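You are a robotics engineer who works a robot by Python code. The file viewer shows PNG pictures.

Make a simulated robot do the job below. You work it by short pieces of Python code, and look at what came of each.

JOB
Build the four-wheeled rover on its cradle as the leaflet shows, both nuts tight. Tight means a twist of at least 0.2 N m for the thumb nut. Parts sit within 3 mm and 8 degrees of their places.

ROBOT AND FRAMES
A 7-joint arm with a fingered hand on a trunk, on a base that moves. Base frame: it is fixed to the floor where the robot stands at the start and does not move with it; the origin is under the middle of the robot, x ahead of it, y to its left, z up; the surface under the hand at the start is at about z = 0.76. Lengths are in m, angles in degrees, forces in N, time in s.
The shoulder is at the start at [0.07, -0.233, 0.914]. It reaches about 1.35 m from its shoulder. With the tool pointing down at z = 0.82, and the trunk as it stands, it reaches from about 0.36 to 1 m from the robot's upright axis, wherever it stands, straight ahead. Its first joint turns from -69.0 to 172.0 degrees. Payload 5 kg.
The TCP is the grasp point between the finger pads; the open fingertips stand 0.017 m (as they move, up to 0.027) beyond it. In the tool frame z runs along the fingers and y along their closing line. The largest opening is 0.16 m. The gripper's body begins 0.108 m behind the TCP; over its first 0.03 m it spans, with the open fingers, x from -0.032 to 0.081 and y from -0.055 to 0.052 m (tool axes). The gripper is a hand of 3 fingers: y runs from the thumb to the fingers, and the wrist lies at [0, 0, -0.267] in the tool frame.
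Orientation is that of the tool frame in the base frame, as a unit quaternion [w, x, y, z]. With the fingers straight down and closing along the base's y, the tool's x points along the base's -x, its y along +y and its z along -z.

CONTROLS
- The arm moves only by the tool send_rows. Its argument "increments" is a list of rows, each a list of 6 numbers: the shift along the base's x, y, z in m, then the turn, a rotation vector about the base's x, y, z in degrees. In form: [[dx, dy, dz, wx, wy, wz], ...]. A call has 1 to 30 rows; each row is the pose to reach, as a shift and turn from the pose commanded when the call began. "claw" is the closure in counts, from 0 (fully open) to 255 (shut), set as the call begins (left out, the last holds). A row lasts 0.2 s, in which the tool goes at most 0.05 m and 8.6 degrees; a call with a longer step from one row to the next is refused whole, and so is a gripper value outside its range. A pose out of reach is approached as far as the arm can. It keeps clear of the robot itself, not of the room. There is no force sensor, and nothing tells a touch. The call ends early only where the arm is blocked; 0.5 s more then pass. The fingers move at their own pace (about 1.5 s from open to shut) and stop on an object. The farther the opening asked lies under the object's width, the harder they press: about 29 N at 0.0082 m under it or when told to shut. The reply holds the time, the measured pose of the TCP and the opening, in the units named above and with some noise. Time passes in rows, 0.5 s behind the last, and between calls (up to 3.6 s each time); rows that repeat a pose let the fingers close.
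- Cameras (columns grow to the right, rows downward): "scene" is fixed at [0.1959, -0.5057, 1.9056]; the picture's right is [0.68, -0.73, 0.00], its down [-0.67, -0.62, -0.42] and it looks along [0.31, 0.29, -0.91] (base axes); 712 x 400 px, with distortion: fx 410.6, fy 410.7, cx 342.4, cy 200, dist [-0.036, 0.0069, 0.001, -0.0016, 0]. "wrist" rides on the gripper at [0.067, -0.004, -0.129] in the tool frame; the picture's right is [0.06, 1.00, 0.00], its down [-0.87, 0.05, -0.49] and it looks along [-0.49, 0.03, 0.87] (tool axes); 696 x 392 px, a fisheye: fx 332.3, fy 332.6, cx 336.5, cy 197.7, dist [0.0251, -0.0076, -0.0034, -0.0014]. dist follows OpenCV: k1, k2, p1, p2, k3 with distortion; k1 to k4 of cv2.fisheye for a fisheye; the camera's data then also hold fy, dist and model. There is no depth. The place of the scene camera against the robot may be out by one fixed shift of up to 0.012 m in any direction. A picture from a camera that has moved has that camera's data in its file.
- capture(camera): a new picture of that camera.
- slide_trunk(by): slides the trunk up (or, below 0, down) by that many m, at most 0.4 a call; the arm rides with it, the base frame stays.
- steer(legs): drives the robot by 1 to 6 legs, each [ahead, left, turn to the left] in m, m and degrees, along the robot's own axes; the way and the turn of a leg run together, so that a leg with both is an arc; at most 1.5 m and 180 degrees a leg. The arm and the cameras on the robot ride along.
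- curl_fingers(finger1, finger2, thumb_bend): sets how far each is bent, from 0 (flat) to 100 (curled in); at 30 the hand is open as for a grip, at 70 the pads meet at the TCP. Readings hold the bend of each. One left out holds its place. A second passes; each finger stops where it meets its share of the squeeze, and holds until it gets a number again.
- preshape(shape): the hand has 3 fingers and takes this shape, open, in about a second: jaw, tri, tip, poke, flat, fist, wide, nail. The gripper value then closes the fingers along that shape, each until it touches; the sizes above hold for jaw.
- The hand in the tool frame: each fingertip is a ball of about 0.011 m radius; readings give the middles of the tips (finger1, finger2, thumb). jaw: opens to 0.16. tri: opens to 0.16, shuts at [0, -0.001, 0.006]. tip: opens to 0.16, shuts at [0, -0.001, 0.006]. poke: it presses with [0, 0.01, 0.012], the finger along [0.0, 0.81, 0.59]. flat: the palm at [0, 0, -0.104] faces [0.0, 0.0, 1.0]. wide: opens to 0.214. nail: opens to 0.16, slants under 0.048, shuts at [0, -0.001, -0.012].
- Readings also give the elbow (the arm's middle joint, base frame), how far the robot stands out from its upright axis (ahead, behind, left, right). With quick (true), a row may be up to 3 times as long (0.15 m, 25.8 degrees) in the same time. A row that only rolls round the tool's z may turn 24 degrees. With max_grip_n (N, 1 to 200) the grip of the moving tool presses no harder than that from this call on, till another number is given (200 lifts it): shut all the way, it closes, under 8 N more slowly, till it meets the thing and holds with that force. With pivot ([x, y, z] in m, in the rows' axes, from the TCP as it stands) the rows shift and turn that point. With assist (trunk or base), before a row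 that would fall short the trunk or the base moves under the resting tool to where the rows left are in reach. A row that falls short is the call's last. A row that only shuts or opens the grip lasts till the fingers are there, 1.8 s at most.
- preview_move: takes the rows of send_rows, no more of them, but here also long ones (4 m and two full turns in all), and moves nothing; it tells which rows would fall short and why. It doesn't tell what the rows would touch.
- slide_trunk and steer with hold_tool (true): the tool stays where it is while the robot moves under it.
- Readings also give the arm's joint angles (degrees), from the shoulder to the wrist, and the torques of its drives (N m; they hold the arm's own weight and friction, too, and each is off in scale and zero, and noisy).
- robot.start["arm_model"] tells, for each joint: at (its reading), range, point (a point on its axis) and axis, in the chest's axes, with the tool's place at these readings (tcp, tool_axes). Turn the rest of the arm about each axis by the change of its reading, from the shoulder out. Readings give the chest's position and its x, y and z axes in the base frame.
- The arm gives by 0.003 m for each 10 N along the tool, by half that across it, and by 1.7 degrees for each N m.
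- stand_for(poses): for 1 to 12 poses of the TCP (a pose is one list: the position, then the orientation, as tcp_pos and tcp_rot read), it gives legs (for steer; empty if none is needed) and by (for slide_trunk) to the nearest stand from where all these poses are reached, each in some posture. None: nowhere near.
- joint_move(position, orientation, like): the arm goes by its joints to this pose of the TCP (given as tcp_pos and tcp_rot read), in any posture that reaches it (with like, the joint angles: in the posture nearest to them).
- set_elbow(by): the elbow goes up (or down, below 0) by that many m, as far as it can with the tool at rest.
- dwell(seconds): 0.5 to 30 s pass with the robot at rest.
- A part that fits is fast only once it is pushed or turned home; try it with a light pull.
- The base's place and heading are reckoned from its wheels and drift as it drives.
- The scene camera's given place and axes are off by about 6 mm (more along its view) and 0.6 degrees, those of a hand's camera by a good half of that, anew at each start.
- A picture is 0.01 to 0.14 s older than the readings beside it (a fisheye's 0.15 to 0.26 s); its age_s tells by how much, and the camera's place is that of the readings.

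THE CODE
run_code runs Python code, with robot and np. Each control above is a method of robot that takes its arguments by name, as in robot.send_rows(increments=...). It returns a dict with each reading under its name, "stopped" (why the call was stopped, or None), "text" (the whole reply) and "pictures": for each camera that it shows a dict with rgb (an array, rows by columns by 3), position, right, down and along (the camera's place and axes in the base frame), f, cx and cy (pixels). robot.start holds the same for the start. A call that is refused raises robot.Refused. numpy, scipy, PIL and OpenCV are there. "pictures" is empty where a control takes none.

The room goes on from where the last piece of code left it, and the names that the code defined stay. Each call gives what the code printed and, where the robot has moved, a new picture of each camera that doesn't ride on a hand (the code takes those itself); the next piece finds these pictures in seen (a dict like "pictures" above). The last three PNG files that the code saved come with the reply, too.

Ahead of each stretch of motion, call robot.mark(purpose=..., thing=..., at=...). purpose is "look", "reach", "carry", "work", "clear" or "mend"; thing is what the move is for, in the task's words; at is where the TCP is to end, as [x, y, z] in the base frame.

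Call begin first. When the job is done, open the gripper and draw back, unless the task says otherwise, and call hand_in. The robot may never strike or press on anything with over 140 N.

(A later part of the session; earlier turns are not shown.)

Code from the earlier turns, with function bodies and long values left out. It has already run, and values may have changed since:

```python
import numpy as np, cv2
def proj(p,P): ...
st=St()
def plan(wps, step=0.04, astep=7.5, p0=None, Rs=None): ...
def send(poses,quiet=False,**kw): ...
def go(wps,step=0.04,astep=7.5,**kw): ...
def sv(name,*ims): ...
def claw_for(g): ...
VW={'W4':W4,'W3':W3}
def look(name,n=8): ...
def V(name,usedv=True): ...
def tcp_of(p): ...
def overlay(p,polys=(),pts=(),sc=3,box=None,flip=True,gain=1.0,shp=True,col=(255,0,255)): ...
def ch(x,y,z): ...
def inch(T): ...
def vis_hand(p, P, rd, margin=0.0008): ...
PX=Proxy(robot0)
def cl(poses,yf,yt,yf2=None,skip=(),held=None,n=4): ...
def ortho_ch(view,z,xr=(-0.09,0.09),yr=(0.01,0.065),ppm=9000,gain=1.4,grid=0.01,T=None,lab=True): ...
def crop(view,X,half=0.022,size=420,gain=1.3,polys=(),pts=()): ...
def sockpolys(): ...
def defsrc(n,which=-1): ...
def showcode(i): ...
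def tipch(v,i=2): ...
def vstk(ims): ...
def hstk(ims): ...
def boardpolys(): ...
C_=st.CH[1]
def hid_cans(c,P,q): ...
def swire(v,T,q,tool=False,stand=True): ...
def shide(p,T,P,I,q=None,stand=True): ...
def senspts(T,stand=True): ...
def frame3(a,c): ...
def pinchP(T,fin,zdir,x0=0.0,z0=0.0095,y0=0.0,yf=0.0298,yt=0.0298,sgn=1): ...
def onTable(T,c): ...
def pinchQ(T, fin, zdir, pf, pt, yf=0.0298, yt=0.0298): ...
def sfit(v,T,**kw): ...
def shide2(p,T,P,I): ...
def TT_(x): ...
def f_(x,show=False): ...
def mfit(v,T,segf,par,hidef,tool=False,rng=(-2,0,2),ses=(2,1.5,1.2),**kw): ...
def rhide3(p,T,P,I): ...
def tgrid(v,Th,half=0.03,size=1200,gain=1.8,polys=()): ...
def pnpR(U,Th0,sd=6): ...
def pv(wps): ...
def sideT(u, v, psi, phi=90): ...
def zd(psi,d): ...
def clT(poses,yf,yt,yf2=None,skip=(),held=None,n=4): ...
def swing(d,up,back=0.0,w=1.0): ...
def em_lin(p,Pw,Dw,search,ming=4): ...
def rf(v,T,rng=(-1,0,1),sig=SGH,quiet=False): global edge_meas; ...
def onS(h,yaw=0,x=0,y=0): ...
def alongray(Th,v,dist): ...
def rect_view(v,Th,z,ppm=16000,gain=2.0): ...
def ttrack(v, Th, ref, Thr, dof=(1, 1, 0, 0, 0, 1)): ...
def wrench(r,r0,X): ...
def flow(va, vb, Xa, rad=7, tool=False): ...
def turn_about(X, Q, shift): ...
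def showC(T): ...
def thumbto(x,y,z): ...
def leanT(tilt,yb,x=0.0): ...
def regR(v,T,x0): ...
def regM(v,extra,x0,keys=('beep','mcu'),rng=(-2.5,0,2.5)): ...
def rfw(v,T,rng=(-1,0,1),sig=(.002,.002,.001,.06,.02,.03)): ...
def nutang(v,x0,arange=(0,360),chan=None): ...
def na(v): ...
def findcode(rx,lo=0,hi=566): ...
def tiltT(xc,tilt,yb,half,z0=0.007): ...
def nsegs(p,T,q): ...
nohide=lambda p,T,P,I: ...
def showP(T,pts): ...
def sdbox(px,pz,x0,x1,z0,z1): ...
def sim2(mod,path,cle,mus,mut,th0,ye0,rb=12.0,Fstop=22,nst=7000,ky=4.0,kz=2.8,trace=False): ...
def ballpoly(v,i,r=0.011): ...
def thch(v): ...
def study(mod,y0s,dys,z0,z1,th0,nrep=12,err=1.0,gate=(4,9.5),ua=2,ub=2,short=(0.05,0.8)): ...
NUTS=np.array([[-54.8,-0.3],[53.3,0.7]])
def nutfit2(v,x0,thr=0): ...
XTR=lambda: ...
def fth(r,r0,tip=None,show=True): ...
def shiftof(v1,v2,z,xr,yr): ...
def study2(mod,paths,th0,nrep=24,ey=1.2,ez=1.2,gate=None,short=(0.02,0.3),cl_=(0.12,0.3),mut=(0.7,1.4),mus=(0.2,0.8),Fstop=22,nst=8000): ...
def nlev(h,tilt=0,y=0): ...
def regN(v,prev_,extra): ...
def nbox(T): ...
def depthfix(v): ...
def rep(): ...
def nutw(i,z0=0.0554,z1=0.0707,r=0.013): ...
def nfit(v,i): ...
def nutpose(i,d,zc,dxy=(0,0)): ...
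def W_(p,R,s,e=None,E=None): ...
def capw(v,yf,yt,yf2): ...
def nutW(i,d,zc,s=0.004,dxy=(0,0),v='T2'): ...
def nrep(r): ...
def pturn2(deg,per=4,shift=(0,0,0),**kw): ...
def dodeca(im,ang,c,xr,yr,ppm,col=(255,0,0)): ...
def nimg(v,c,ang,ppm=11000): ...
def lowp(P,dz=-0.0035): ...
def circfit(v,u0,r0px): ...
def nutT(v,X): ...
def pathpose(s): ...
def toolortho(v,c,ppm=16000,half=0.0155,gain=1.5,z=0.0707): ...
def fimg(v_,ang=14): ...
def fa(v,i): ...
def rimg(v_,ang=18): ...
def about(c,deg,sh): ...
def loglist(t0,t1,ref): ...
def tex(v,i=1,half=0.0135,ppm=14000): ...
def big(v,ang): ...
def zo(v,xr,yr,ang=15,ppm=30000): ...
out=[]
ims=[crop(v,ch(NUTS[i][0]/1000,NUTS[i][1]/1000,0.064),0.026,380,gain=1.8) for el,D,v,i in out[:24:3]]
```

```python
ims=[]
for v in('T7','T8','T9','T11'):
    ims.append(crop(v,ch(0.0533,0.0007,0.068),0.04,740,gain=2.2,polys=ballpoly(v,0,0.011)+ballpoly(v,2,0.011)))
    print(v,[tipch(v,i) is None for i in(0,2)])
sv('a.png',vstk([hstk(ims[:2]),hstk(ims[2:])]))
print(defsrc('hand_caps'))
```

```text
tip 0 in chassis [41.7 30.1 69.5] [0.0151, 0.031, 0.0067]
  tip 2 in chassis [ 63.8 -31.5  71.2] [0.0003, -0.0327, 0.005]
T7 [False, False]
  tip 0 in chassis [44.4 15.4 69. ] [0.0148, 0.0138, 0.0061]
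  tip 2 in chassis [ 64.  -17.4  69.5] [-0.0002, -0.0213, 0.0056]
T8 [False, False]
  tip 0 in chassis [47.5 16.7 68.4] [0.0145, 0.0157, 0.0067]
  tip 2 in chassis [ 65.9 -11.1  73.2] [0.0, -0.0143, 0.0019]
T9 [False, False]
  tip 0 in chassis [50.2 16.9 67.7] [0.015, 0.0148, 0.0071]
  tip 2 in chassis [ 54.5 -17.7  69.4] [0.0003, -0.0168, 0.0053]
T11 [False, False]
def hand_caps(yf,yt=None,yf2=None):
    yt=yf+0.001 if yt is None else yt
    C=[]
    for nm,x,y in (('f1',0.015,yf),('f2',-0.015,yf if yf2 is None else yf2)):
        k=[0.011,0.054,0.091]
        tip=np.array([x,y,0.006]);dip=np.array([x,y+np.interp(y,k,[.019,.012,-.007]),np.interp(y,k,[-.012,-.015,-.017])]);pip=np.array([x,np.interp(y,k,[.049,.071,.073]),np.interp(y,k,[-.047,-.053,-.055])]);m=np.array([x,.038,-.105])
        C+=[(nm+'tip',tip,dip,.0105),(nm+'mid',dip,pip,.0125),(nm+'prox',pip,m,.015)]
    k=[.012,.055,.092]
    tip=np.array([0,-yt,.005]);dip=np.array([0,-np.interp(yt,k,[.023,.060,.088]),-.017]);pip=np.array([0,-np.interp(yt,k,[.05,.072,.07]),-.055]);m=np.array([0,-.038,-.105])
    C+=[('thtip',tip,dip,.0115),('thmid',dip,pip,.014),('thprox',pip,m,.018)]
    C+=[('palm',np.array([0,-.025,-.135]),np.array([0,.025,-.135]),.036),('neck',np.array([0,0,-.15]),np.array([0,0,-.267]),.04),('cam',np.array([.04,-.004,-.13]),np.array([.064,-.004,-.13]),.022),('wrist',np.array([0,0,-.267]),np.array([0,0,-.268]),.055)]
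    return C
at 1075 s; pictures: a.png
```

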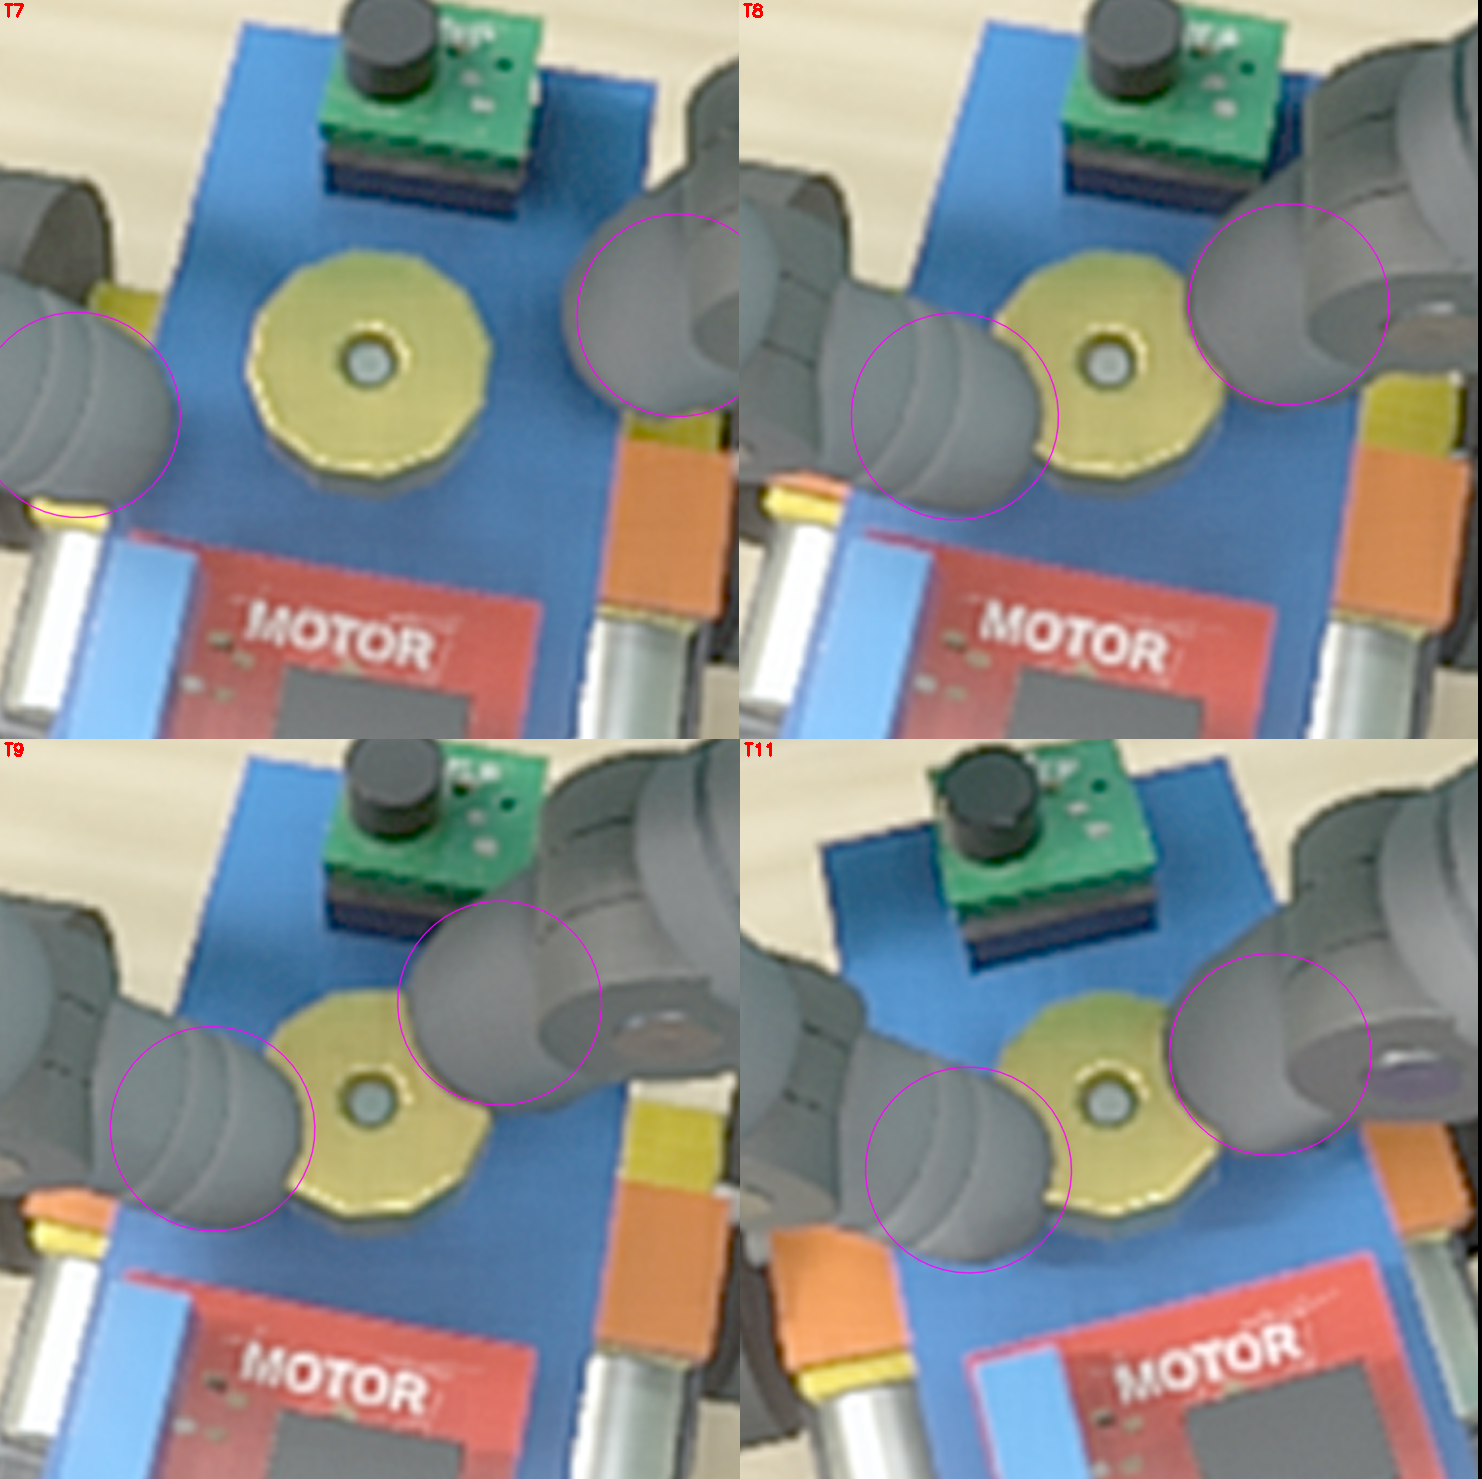

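```python
last=None
for l in st.log:
    if 330<l['clock']<428 or 440<l['clock']<509:
        T=(np.array(l['fingertips'])[:,1:]*1000).round(0).astype(int).tolist()
        if l['finger_gap']<0.027 and T!=last:
            print(round(l['clock'],1),l['shape'],l['finger_gap'],T,inch((np.array(l['tcp_pos']),np.eye(3)))[0],l['joint angles'][6],round(l['joint torques'][6]-0.59,2)); last=T
```

```text
330.4 jaw 0.0175 [[17, 5], [16, 5], [-20, 4]] [54.4 -1.1 86.9] -25.8 0.01
333.5 jaw 0.0165 [[16, 5], [16, 5], [-18, 4]] [51.3 -4.3 85. ] 166.1 0.0
338.8 jaw 0.0161 [[18, 7], [16, 6], [-23, 5]] [54.1 -2.3 84.2] -119.7 -0.04
341.5 jaw 0.016 [[15, 6], [15, 5], [-21, 4]] [54.3 -3.1 83.5] 5.6 0.04
344.1 jaw 0.0146 [[15, 6], [14, 4], [-17, 4]] [53.9 -4.6 82.6] 165.3 -0.03
349.0 jaw 0.0149 [[18, 6], [17, 6], [-20, 5]] [53.5 -2.8 85.1] -156.0 -0.03
351.6 jaw 0.0126 [[16, 6], [14, 7], [-19, 5]] [56.4 -0.5 84.4] 2.5 0.01
354.0 jaw 0.012 [[16, 6], [15, 6], [-18, 5]] [52.2 -2.  83.8] 165.2 -0.01
358.6 jaw 0.0163 [[20, 6], [17, 6], [-20, 5]] [52.  -1.5 84.7] -156.0 0.02
360.8 jaw 0.0129 [[15, 5], [12, 6], [-17, 4]] [54.6 -1.5 82.4] -51.5 -0.05
362.5 jaw 0.0122 [[14, 5], [12, 6], [-16, 5]] [56.1 -3.4 83.1] 55.6 0.02
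364.3 jaw 0.0122 [[14, 5], [13, 6], [-15, 3]] [52.9 -2.3 82.5] 165.4 -0.04
375.9 jaw 0.0178 [[7, 1], [13, 5], [-21, 4]] [54.7 -4.1 83.8] -51.4 0.01
377.9 jaw 0.0153 [[5, 1], [14, 6], [-18, 4]] [54.5 -1.5 83.8] 56.0 -0.01
380.0 jaw 0.0109 [[1, -1], [11, 5], [-17, 3]] [54.7 -3.6 82.8] 165.9 0.0
385.9 fingers 0.0263 [[27, 10], [66, 6], [-11, 4]] [62.8 -4.1 81.5] 76.6 0.09
388.0 fingers 0.0262 [[30, 11], [66, 6], [-8, 1]] [64.1 -3.5 80.7] 95.7 0.17
389.8 fingers 0.0189 [[25, 9], [66, 6], [-3, -1]] [ 60.4 -13.2  79.7] 95.6 0.0
395.1 fingers 0.011 [[-1, -7], [66, 6], [-18, 6]] [60.2 -8.3 80.1] 89.1 -0.03
397.3 jaw 0.0147 [[20, 6], [18, 7], [-20, 5]] [56.2 -4.9 77.7] 70.2 0.04
398.6 jaw 0.0137 [[13, 6], [14, 5], [-9, 0]] [54.3 -3.9 82.2] 87.5 0.16
399.5 jaw 0.0147 [[13, 3], [14, 5], [-9, 0]] [54.4 -3.5 81.9] 87.3 0.08
406.2 jaw 0.0072 [[14, 6], [16, 7], [-16, 5]] [56.   0.9 91.2] -42.5 -0.01
407.6 jaw 0.0106 [[15, 6], [15, 6], [-16, 4]] [57.2  1.8 82.3] -43.2 -0.01
409.3 jaw 0.01 [[14, 6], [15, 6], [-16, 4]] [59.  -3.5 77.8] -1.5 0.11
412.1 jaw 0.0089 [[17, 7], [15, 7], [-18, 4]] [59.6 -2.  77.4] 41.8 -0.65
422.2 jaw 0.0097 [[16, 7], [15, 6], [-19, 5]] [57.6 -4.3 77. ] 61.3 -0.11
425.6 jaw 0.0091 [[16, 7], [16, 7], [-19, 5]] [53.9 -2.9 75.8] 76.5 -0.03
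427.2 jaw 0.0081 [[15, 7], [15, 6], [-17, 5]] [54.7 -4.4 80.1] 76.7 -0.01
443.7 jaw 0.019 [[19, 5], [17, 6], [-19, 4]] [437.1 235.9 -21.1] 50.8 0.0
445.9 jaw 0.0174 [[19, 7], [17, 6], [-19, 4]] [419.3 235.2  24.9] 48.1 0.03
460.8 jaw 0.0049 [[10, 6], [11, 5], [-13, 4]] [-53.4   0.7  92.6] -147.2 0.03
463.2 jaw 0.0033 [[12, 6], [11, 6], [-13, 4]] [-49.   -0.9  94.5] -30.1 -0.11
465.8 jaw 0.0044 [[22, 10], [12, 6], [-13, 4]] [-53.1   0.1  92.2] 167.4 -0.09
470.2 jaw 0.0036 [[13, 7], [12, 6], [-13, 4]] [-54.6  -1.1  96.2] -156.1 -0.02
479.0 jaw 0.0038 [[13, 7], [13, 6], [-13, 4]] [-56.    2.5  95.5] -156.1 -0.03
483.4 jaw 0.0036 [[12, 7], [12, 6], [-13, 4]] [-54.    1.   91.4] 166.7 0.01
487.5 jaw 0.0037 [[12, 7], [13, 7], [-13, 4]] [-53.9   0.3  94.1] -155.6 0.0
490.1 jaw 0.0046 [[7, 4], [8, 4], [-10, 2]] [-50.2  -1.6  88. ] 4.5 0.02
492.4 jaw 0.0054 [[6, 3], [8, 3], [-11, 3]] [-53.   -1.1  87.6] 165.7 -0.09
496.6 jaw 0.0037 [[12, 6], [12, 6], [-14, 4]] [-55.3  -0.6  92.1] -153.9 -0.01
498.5 jaw 0.0021 [[11, 6], [12, 6], [-13, 5]] [-52.2   0.9  88.9] -91.0 0.09
500.0 jaw 0.0026 [[12, 6], [11, 6], [-13, 5]] [-50.5  -1.   90.2] -28.0 -0.01
501.4 jaw 0.0012 [[11, 6], [10, 6], [-13, 5]] [-51.9  -2.1  89. ] 35.1 0.08
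502.9 jaw 0.0041 [[14, 7], [24, 11], [-13, 4]] [-53.9   0.8  87.3] 99.8 0.13
504.4 jaw 0.0033 [[14, 7], [12, 6], [-11, 4]] [-55.3  -1.9  86.7] 165.3 -0.13
505.3 jaw 0.0033 [[10, 6], [12, 6], [-16, 6]] [-55.8  -0.8  95.1] 166.9 0.01
at 1075 s; pictures: none, as the robot has not moved
```

```python
ThP=np.array([0.0075,-0.001,0.0055])
for d in (12,8,4,-10,-25,-35,-40,-45,-50):
    po=nutpose(1,d,67.5)
    print(d,'open',cl([po],0.024,0.026,yf2=0.070,skip=('nutF',),n=2),' shut',cl([po],0.016,0.019,yf2=0.070,skip=('nutF',),n=2))
for v in('T7','T8','T9'): print(VW[v]['rd']['bend'],VW[v]['rd']['fingertips'])
```

```text
12 open [('sock', -0.6, 'f1tip'), ('red', 0.4, 'f1tip')]  shut [('sock', 0.6, 'f1tip'), ('pcb', 0.8, 'f1tip')]
8 open [('pcb', 0.8, 'f1tip'), ('sock', 1.1, 'f1tip')]  shut [('pcb', 0.8, 'thtip'), ('sock', 1.6, 'f1tip')]
4 open [('pcb', 0.8, 'thtip'), ('sock', 2.9, 'f1tip')]  shut [('pcb', 0.8, 'f1tip'), ('sock', 2.8, 'f1tip')]
-10 open [('pcb', 0.8, 'f1tip'), ('sock', 9.1, 'f1tip')]  shut [('pcb', 0.8, 'f1tip'), ('studs', 4.3, 'thtip')]
-25 open [('pcb', 0.8, 'f1tip'), ('sock', 7.2, 'thtip')]  shut [('pcb', 0.8, 'thtip'), ('studs', 4.4, 'thtip')]
-35 open [('pcb', 0.8, 'thtip'), ('sock', 2.8, 'thtip')]  shut [('pcb', 0.8, 'thtip'), ('studs', 4.6, 'thtip')]
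-40 open [('sock', 0.6, 'thtip'), ('pcb', 0.8, 'thtip')]  shut [('pcb', 0.8, 'f1tip'), ('sock', 4.7, 'thtip')]
-45 open [('sock', -1.4, 'thtip'), ('red', -1.3, 'thtip')]  shut [('pcb', 0.8, 'f1tip'), ('red', 3.1, 'thtip')]
-50 open [('red', -3.5, 'thtip'), ('sock', -3.3, 'thtip')]  shut [('pcb', 0.8, 'thtip'), ('red', 1.5, 'thtip')]
[60.0, 40.0, 60.0] [[0.0151, 0.031, 0.0067], [-0.0156, 0.0696, 0.0059], [0.0003, -0.0327, 0.005]]
[68.0, 40.0, 66.0] [[0.0148, 0.0138, 0.0061], [-0.0156, 0.0696, 0.0059], [-0.0002, -0.0213, 0.0056]]
[67.0, 40.0, 66.0] [[0.0145, 0.0157, 0.0067], [-0.0156, 0.0696, 0.0059], [0.0, -0.0143, 0.0019]]
at 1075 s; pictures: none, as the robot has not moved
```

```python
PX.mark(purpose='reach',thing='rear thumb nut, two-finger pinch',at=nutpose(1,7,69)[0].tolist())
r=PX.curl_fingers(finger1=62.5,finger2=40,thumb_bend=62.5); st.last=r; print(r['fingertips'])
r=go([nutW(1,7,80,0.008,v='V12'),nutW(1,7,69.5,0.004,v='V12')],astep=8.4,quiet=True); F_=nrep(r)
look('V13',n=14); regN('V13','V12',XTR()); t1,R1=tcp_of(V('V13')); print(inch((t1+R1@ThP,R1)),nfit('V13',1)); [tipch('V13',i) for i in range(3)]
sv('a.png',hstk([crop('V13',ch(0.055,0.003,0.068),0.05,750,gain=2.0,polys=pp) for pp in((),nutw(1,0.0707)+sockpolys()+ballpoly('V13',0,0.011)+ballpoly('V13',2,0.011))]))
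```

```text
[[0.0156, 0.0275, 0.007], [-0.0147, 0.0655, 0.0076], [-0.0002, -0.0276, 0.005]]
 F [0.1 0.2 0.9] tw -0.02 J7 49.7 [[28.0, 7.0], [70.0, 6.0], [-28.0, 5.0]] [  6.9   6.9 -17.4]
 reg V13 [-3.3 -0.3  0.6] -0.61 [None, ([53.3, 0.7], 23.3, 180)]
(array([53.3, -0.3, 71.6]), array([ 179.82,   -0.21, -173.43])) ([53.3, 0.7], 12.76, 23.3, 180)
  tip 0 in chassis [42.  27.1 70.2] [0.0156, 0.0275, 0.007]
  tip 1 in chassis [68.1 72.8 71. ] [-0.0156, 0.07, 0.0062]
  tip 2 in chassis [ 64.  -25.9  72. ] [-0.0002, -0.0276, 0.005]
at 1077 s; pictures: scene, a.png
```

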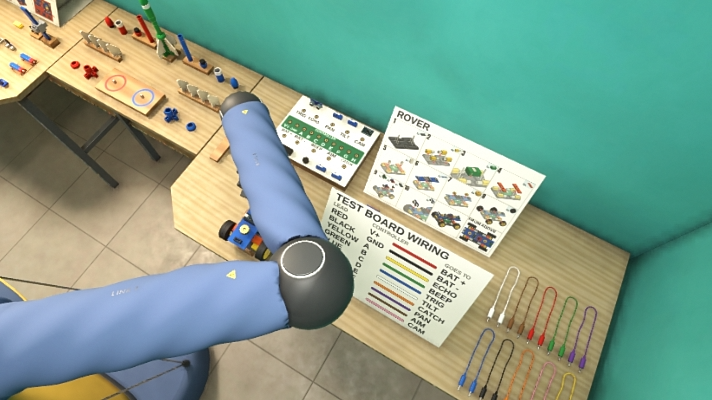

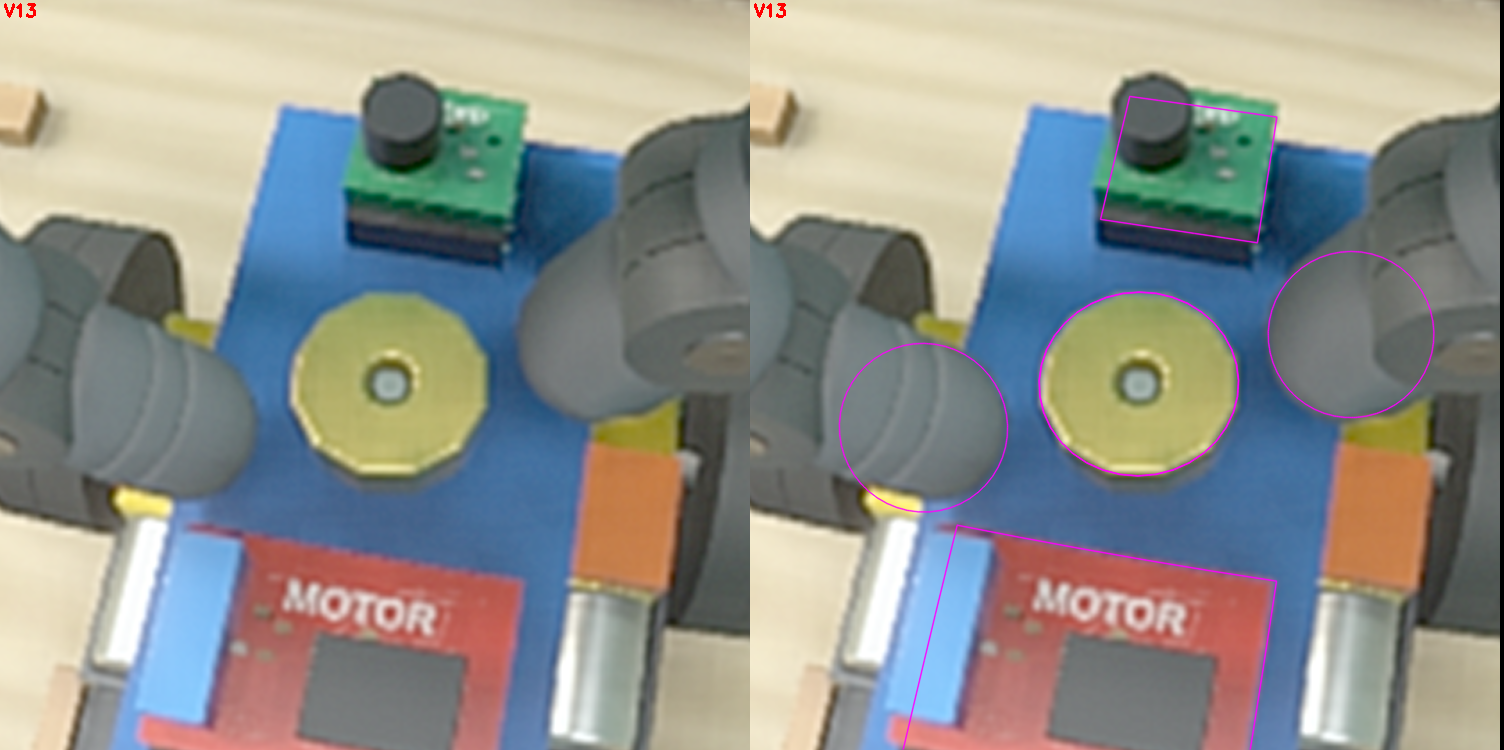

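```python
r=go([(st.p+C_@[0,0.0007,-0.002],None,0.003)],quiet=True); F_=nrep(r)
if F_[2]>-3:
    rfree=r; pB=st.p.copy(); RB=st.R.copy()
    PX.mark(purpose='work',thing='tighten the rear thumb nut',at=st.p.tolist())
    r=PX.curl_fingers(finger1=72,thumb_bend=69.5); st.last=r; F_=nrep(r); print(r['bend'],r['finger_gap'])
    look('V14',n=2)
    if np.hypot(F_[0],F_[1])<8:
        r=pturn2(-46,23.1,quick=True); F_=nrep(r)
    look('V15',n=12)
    for v,pv_ in(('V14','V13'),('V15','V6')):
        regN(v,pv_,XTR()); t1,R1=tcp_of(V(v)); print(inch((t1+R1@ThP,R1)),nfit(v,1))
    sv('a.png',hstk([rimg(v_) for v_ in ('V13','V14','V15')]))
    sv('b.png',hstk([crop(v_,ch(0.055,0.003,0.068),0.05,750,gain=2.0) for v_ in('V14','V15')]))
```

```text
F [ 0.7  0.9 -2.3] tw 0.0 J7 49.7 [[27.0, 7.0], [70.0, 6.0], [-29.0, 5.0]] [  8.4   7.2 -19.4]
 F [-15.5  -9.7  -7. ] tw -0.11 J7 49.2 [[10.0, 4.0], [70.0, 6.0], [-14.0, 5.0]] [5.7 3.8 4.9]
[71.0, 40.0, 69.0] 0.0141
 reg V14 [-4.  -1.6 -3.5] 1.07 [None, ([53.3, 0.7], 17.3, 64)]
(array([60.5,  5.1, 71.3]), array([ 179.64,    0.18, -171.36])) ([53.3, 0.7], 12.66, 17.3, 64)
 reg V15 [-3.9 -1.7 -3.6] 1.21 [None, ([53.3, 0.7], 17.6, 65)]
(array([60.5,  5.1, 71.3]), array([ 1.7962e+02,  1.7000e-01, -1.7121e+02])) ([53.3, 0.7], 12.65, 17.7, 65)
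at 1079 s; pictures: scene, a.png, b.png
```

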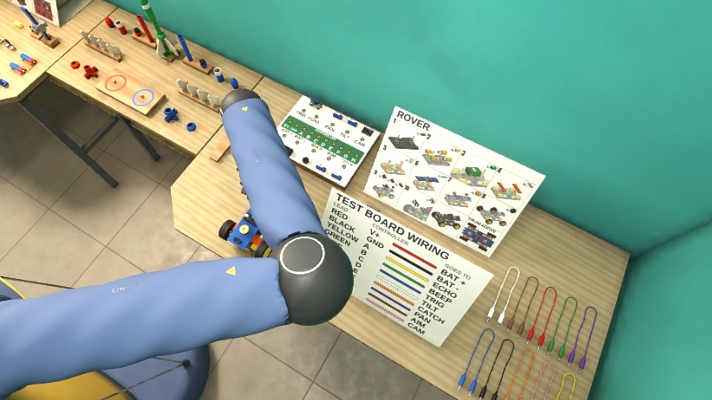

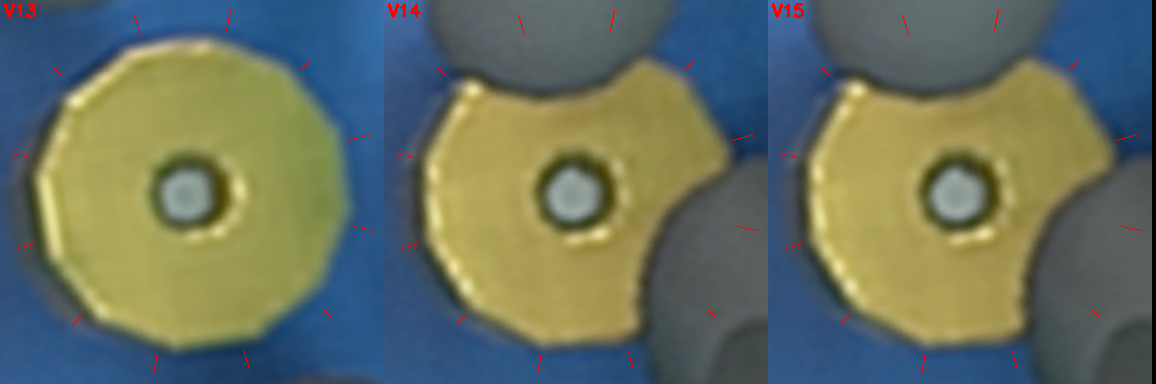

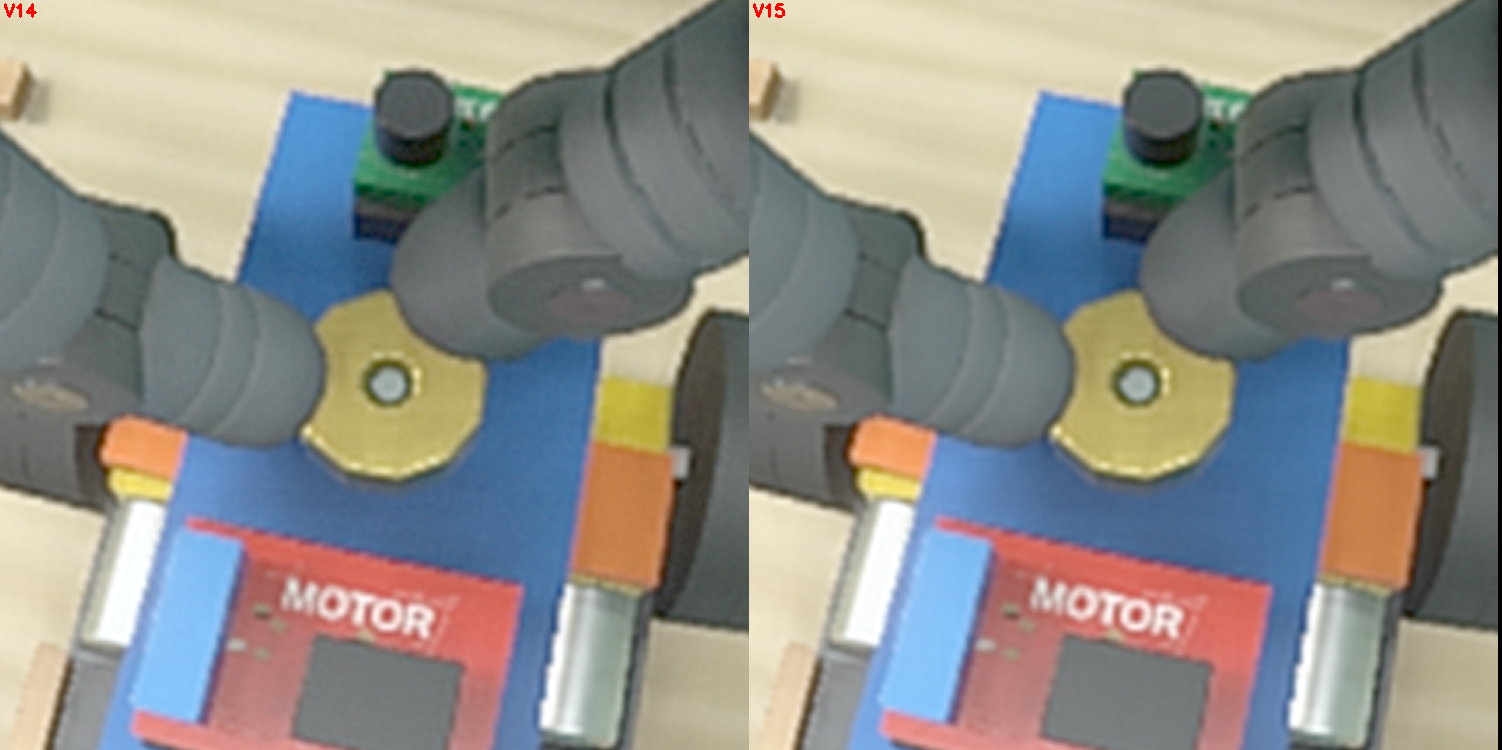

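```python
PX.mark(purpose='mend',thing='rear thumb nut, pinch slid off centre',at=st.p.tolist())
r=PX.curl_fingers(finger1=62.5,thumb_bend=62.5); st.last=r; F_=nrep(r)
look('V16',n=16); regN('V16','V13',XTR()); t1,R1=tcp_of(V('V16')); print(inch((t1+R1@ThP,R1)),nfit('V16',1))
sv('a.png',hstk([rimg(v_) for v_ in ('V13','V15','V16')]))
sv('b.png',hstk([crop(v_,ch(0.045,0.003,0.068),0.07,750,gain=2.0) for v_ in('V13','V16')]))
Th3=np.array([0.0005,0.004,0.0055]); Tk=ThP; ThP=Th3
for d,dx in ((-9,0),(-20,0),(-28,0),(-28,-2),(-33,-1),(-33,-2),(-38,-2),(-45,-2)):
    po=nutpose(1,d,67.5,dxy=(dx,0)); print(d,dx,cl([po],0.014,0.016,yf2=0.017,skip=('nutF','pcb','studs'),n=3))
t6,R6=tcp_of(V('V6')); print('V6',cl([(t6-[0,0,0.0015],R6)],0.010,0.008,yf2=0.013,skip=('nutF','pcb','studs'),n=3))
t6,R6=tcp_of(V('T16')); print('T16',cl([(t6-[0,0,0.0015],R6)],0.007,0.010,yf2=0.013,skip=('nutF','pcb','studs'),n=3))
t6,R6=tcp_of(V('T3')); print('T3',cl([(t6-[0,0,0.0015],R6)],0.012,0.016,yf2=0.0173,skip=('nutF','pcb','studs'),n=3))
ThP=Tk
```

```text
F [-0.8  1.2  2.7] tw 0.0 J7 49.6 [[27.0, 7.0], [70.0, 6.0], [-28.0, 5.0]] [-0.1 -0.2 -0.6]
 reg V16 [-2.6  0.4 -1.6] 0.55 [None, ([53.3, 0.7], 18.1, 180)]
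(array([54. ,  1.5, 67.9]), array([-1.7992e+02, -1.2000e-01, -1.7217e+02])) ([53.3, 0.7], 12.82, 18.0, 180)
-9 0 [('sock', -1.2, 'f1tip'), ('red', 0.0, 'f1tip'), ('green', 0.2, 'f2tip')]
-20 0 [('green', -2.4, 'f2tip'), ('sock', -2.1, 'f2tip'), ('red', 2.5, 'f1tip')]
-28 0 [('green', -3.6, 'f2tip'), ('sock', -2.8, 'f2tip'), ('red', 2.1, 'thtip')]
-28 -2 [('green', -1.9, 'f2tip'), ('sock', -1.0, 'f2tip'), ('red', 0.3, 'thtip')]
-33 -1 [('green', -3.4, 'f2tip'), ('sock', -2.2, 'f2tip'), ('red', -0.5, 'thtip')]
-33 -2 [('green', -2.5, 'f2tip'), ('sock', -1.6, 'thtip'), ('red', -1.5, 'thtip')]
-38 -2 [('red', -3.1, 'thtip'), ('green', -3.0, 'f2tip'), ('sock', -2.9, 'thtip')]
-45 -2 [('red', -4.8, 'thtip'), ('green', -4.8, 'f2tip'), ('sock', -4.5, 'thtip')]
V6 [('green', -1.5, 'f2tip'), ('sock', -0.6, 'f2tip'), ('red', 2.1, 'f1tip')]
T16 [('green', 0.4, 'f2tip'), ('sock', 4.7, 'f2tip'), ('red', 6.1, 'f1tip')]
T3 [('green', -1.1, 'f2tip'), ('sock', -0.2, 'f2tip'), ('red', 1.7, 'f1tip')]
at 1081 s; pictures: scene, a.png, b.png
```

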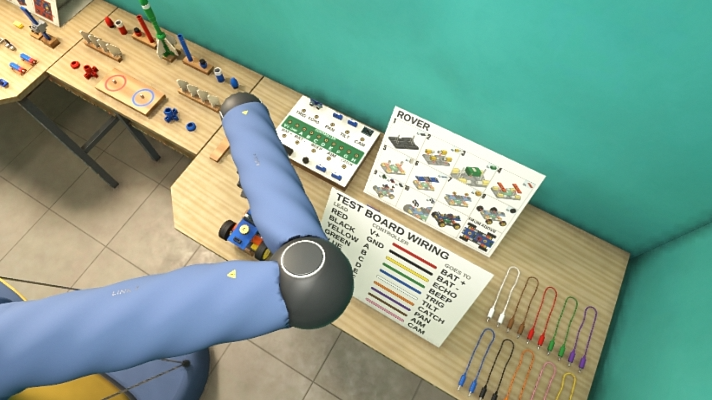

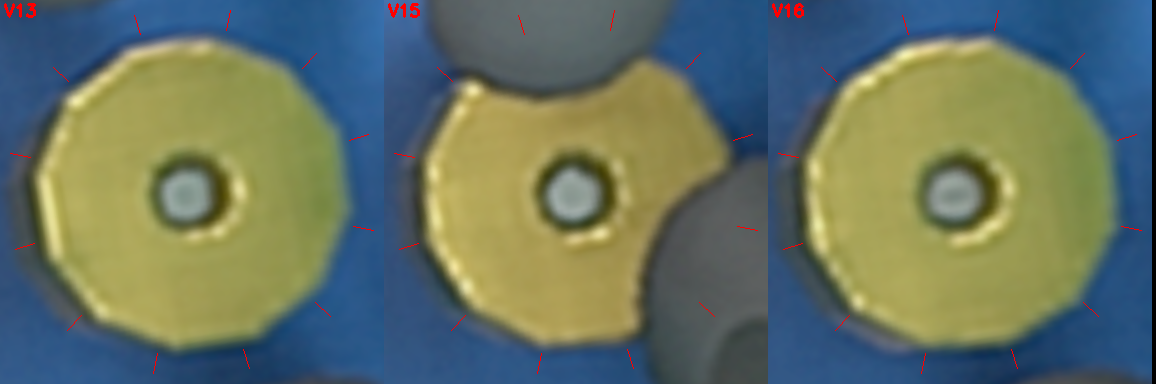

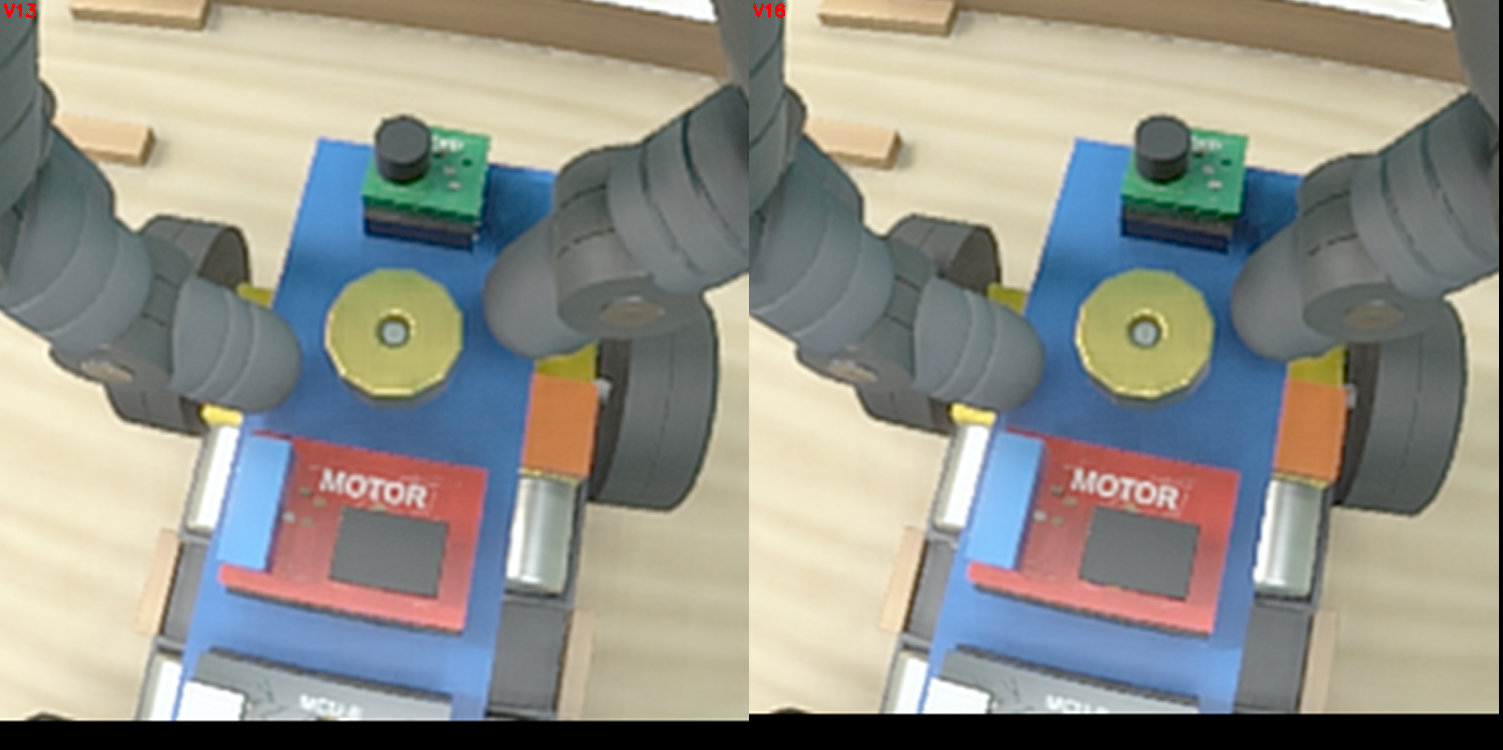

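```python
zc_=(C_.T@(st.p+st.R@ThP-st.CH[0]))[2]
ThP=np.array([0.0005,0.004,0.0055])
w=nutW(1,-9,70,0.005,dxy=(-0.3,0),v='V3'); dz=zc_+0.0013-(C_.T@(w[0]+w[1]@ThP-st.CH[0]))[2]; print(dz)
w=(w[0]+C_@[0,0,dz],w[1],0.005)
PX.mark(purpose='reach',thing='rear thumb nut, three-finger rim grip',at=nutpose(1,-9,69.5)[0].tolist())
r=send(plan([w],astep=6)+[w[:2]]*2,claw=claw_for(0.026),quiet=True); F_=nrep(r)
look('V17',n=16); regN('V17','V5',XTR()); t1,R1=tcp_of(V('V17')); print(inch((t1+R1@ThP,R1)),nfit('V17',1)); [tipch('V17',i) for i in range(3)]
print(np.round(C_.T@(np.array(r['tcp_pos'])-np.array(VW['V5']['rd']['tcp_pos']))*1000,1))
sv('a.png',hstk([crop(v_,ch(0.055,0.003,0.068),0.045,750,gain=2.0) for v_ in('V5','V17')]))
```

```text
-0.002156284253145596
 F [-0.9 -1.1  3. ] tw -0.04 J7 66.4 [[24.0, 6.0], [26.0, 6.0], [-26.0, 5.0]] [-8.  -7.8  0.9]
 reg V17 [-3.1  0.2 -1.1] 0.26 [None, ([53.3, 0.7], 17.8, 153)]
(array([54.4,  0.6, 69.6]), array([ 1.7987e+02, -8.0000e-02,  1.7049e+02])) ([53.3, 0.7], 12.91, 17.8, 153)
  tip 0 in chassis [43.8 22.2 68.6] [0.0145, 0.0236, 0.0065]
  tip 1 in chassis [72.8 19.5 68.6] [-0.0146, 0.0257, 0.0065]
  tip 2 in chassis [ 50.5 -29.5  70.2] [-0.0007, -0.0263, 0.0048]
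[ 1.2 -0.6  0. ]
at 1082 s; pictures: scene, a.png
```

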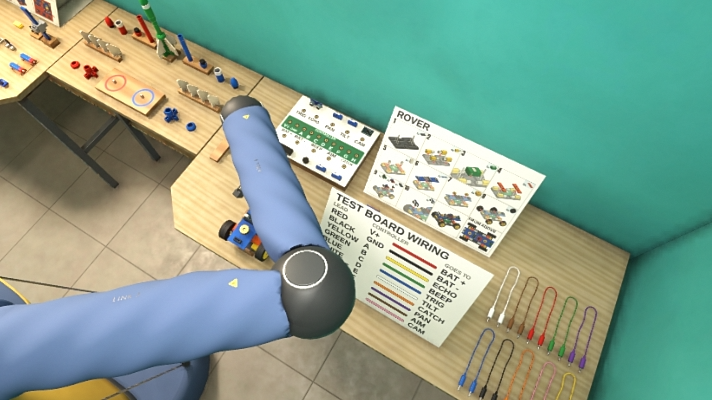

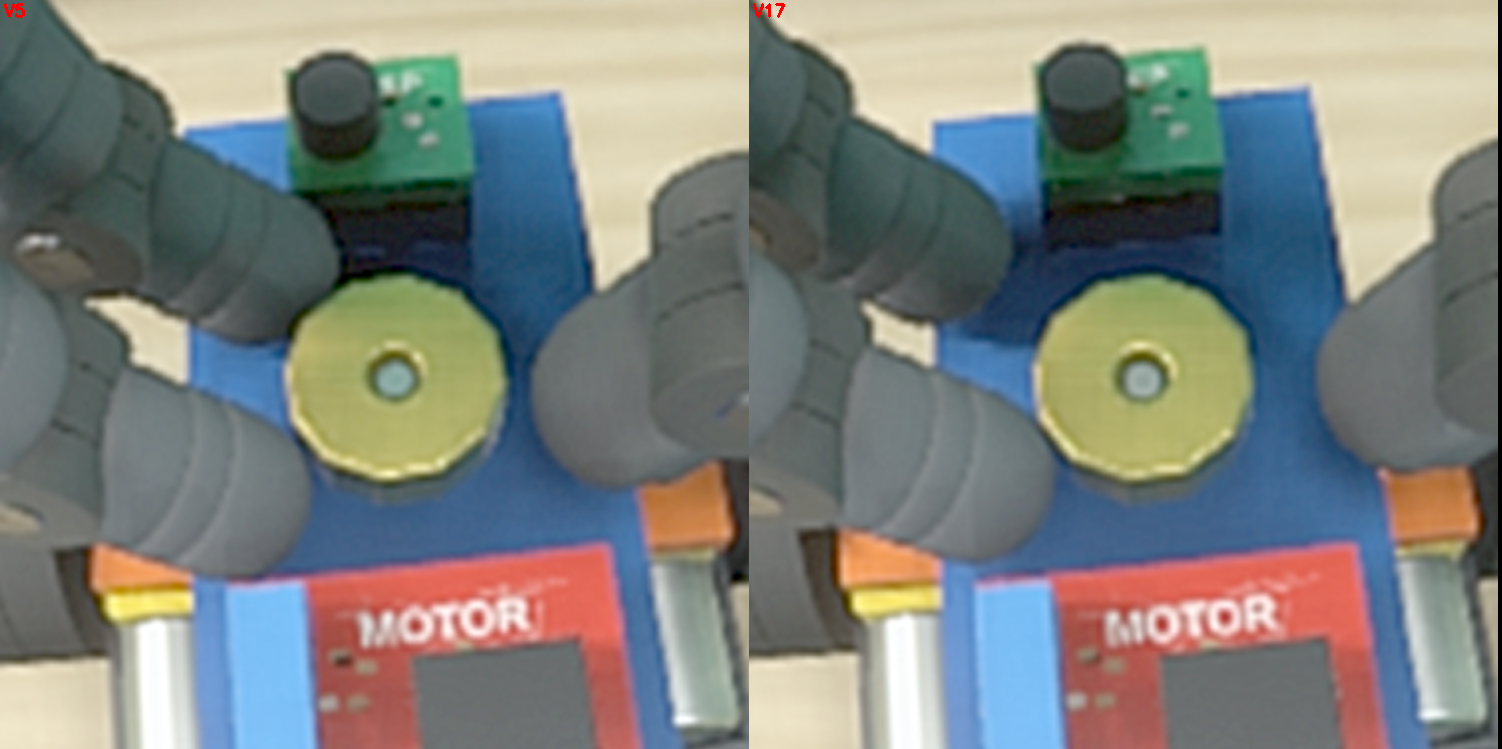

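```python
rfree=r
PX.mark(purpose='work',thing='tighten the rear thumb nut',at=st.p.tolist())
q_=st.p+C_@[-0.0007,0,0.0005]; pC=q_.copy(); RC=st.R.copy()
r=send([(q_,st.R.copy())]*2,claw=claw_for(0.008),quiet=True); F_=nrep(r); print(r['finger_gap'],r['bend'])
if np.hypot(F_[0],F_[1])<8 and r['fingertips'][2][2]>0.001:
    r=pturn2(-21,22,shift=(-0.8,0,0),quick=True); F_=nrep(r); print('    ',r['finger_gap'])
look('V18',n=16); regN('V18','V6',XTR()); v='V18'; t1,R1=tcp_of(V(v)); print(inch((t1+R1@ThP,R1))); [tipch(v,i) for i in range(3)]
print(nfit(v,1))
sv('a.png',hstk([big(v_,18) for v_ in ('V17','V6','V18')]))
sv('b.png',hstk([crop(v_,ch(0.055,0.003,0.068),0.045,750,gain=2.0) for v_ in('V6','V18')]))
```

```text
F [-2.8 -0.7 -1.9] tw 0.03 J7 66.5 [[15.0, 5.0], [18.0, 5.0], [-16.0, 2.0]] [0.3 0.4 1.4]
0.0193 [69.0, 68.0, 65.0]
 F [ 3.5  0.3 -7.7] tw 0.43 J7 87.0 [[11.0, 4.0], [17.0, 5.0], [-8.0, -2.0]] [-3.8  1.4  3.3]
     0.0151
 reg V18 [-3.9 -2.7 -2.2] 2.94 [None, None]
(array([51.2,  0.6, 72.4]), array([ 1.7997e+02, -2.0000e-02,  1.5264e+02]))
  tip 0 in chassis [41.1 13.5 73.7] [0.0154, 0.0108, 0.0042]
  tip 1 in chassis [70.7  4.7 72.6] [-0.015, 0.0166, 0.0053]
  tip 2 in chassis [ 46.5 -10.8  80. ] [-0.0006, -0.0083, -0.0021]
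None
at 1084 s; pictures: scene, a.png, b.png
```

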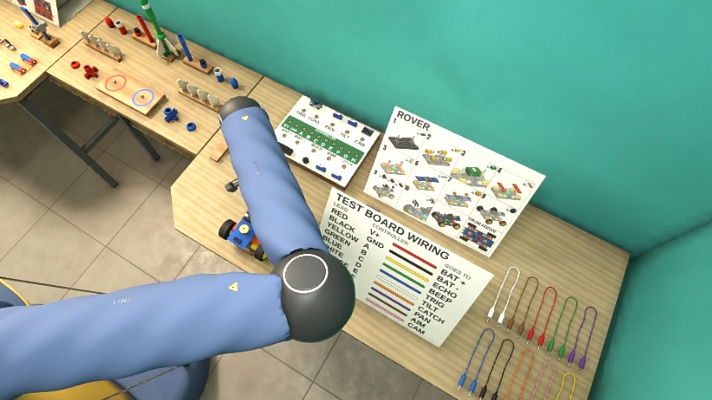

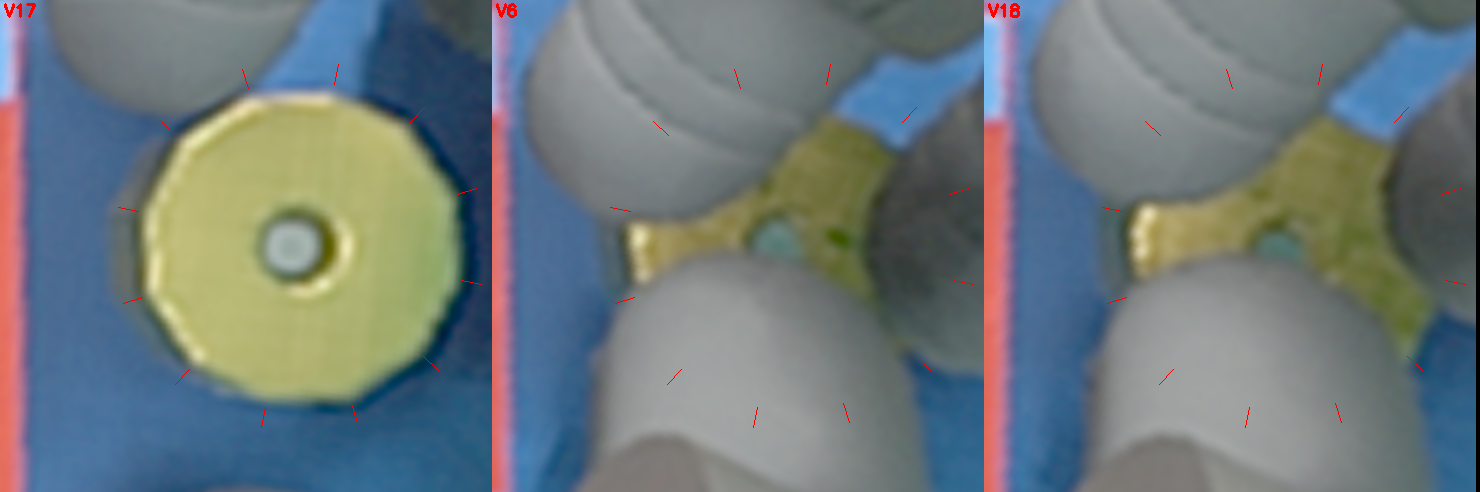

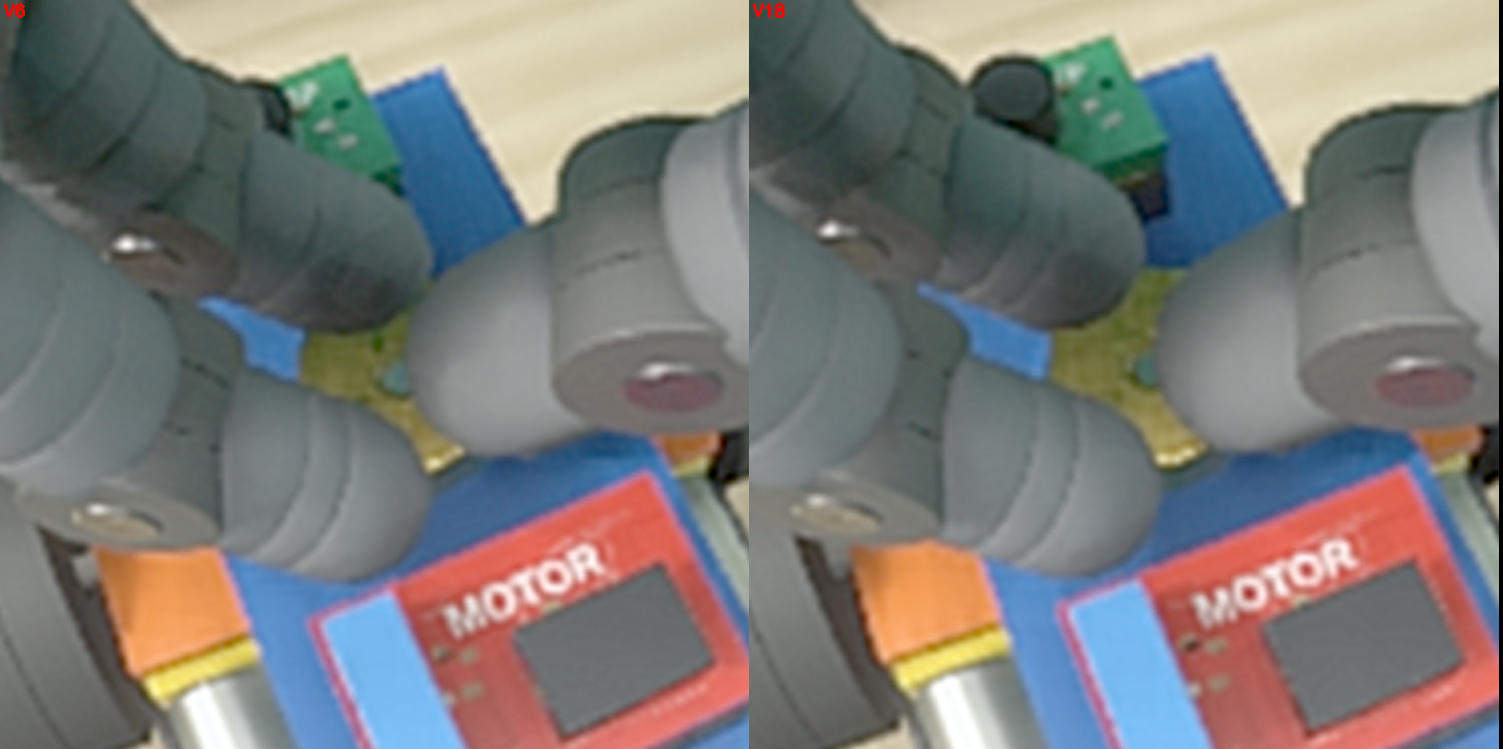

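```python
look('V19',n=40); st.rx['V19']=st.rx['V18'].copy(); st.dv['V19']=st.dv['V18'].copy()
xr=(0.0353,0.0713); yr=(-0.0173,0.0187)
sv('a.png',hstk([dodeca(ortho_ch(v,0.0707,xr,yr,ppm=21000,gain=2.2,grid=0.5),a_,NUTS[1],xr,yr,21000) for v,a_ in(('V17',18),('V19',26))]))
sv('b.png',overlay(V('V19'),nutw(1,0.0707)+sockpolys()+boardpolys(),sc=2.2,gain=1.6))
```

```text
at 1084 s; pictures: a.png, b.png
```

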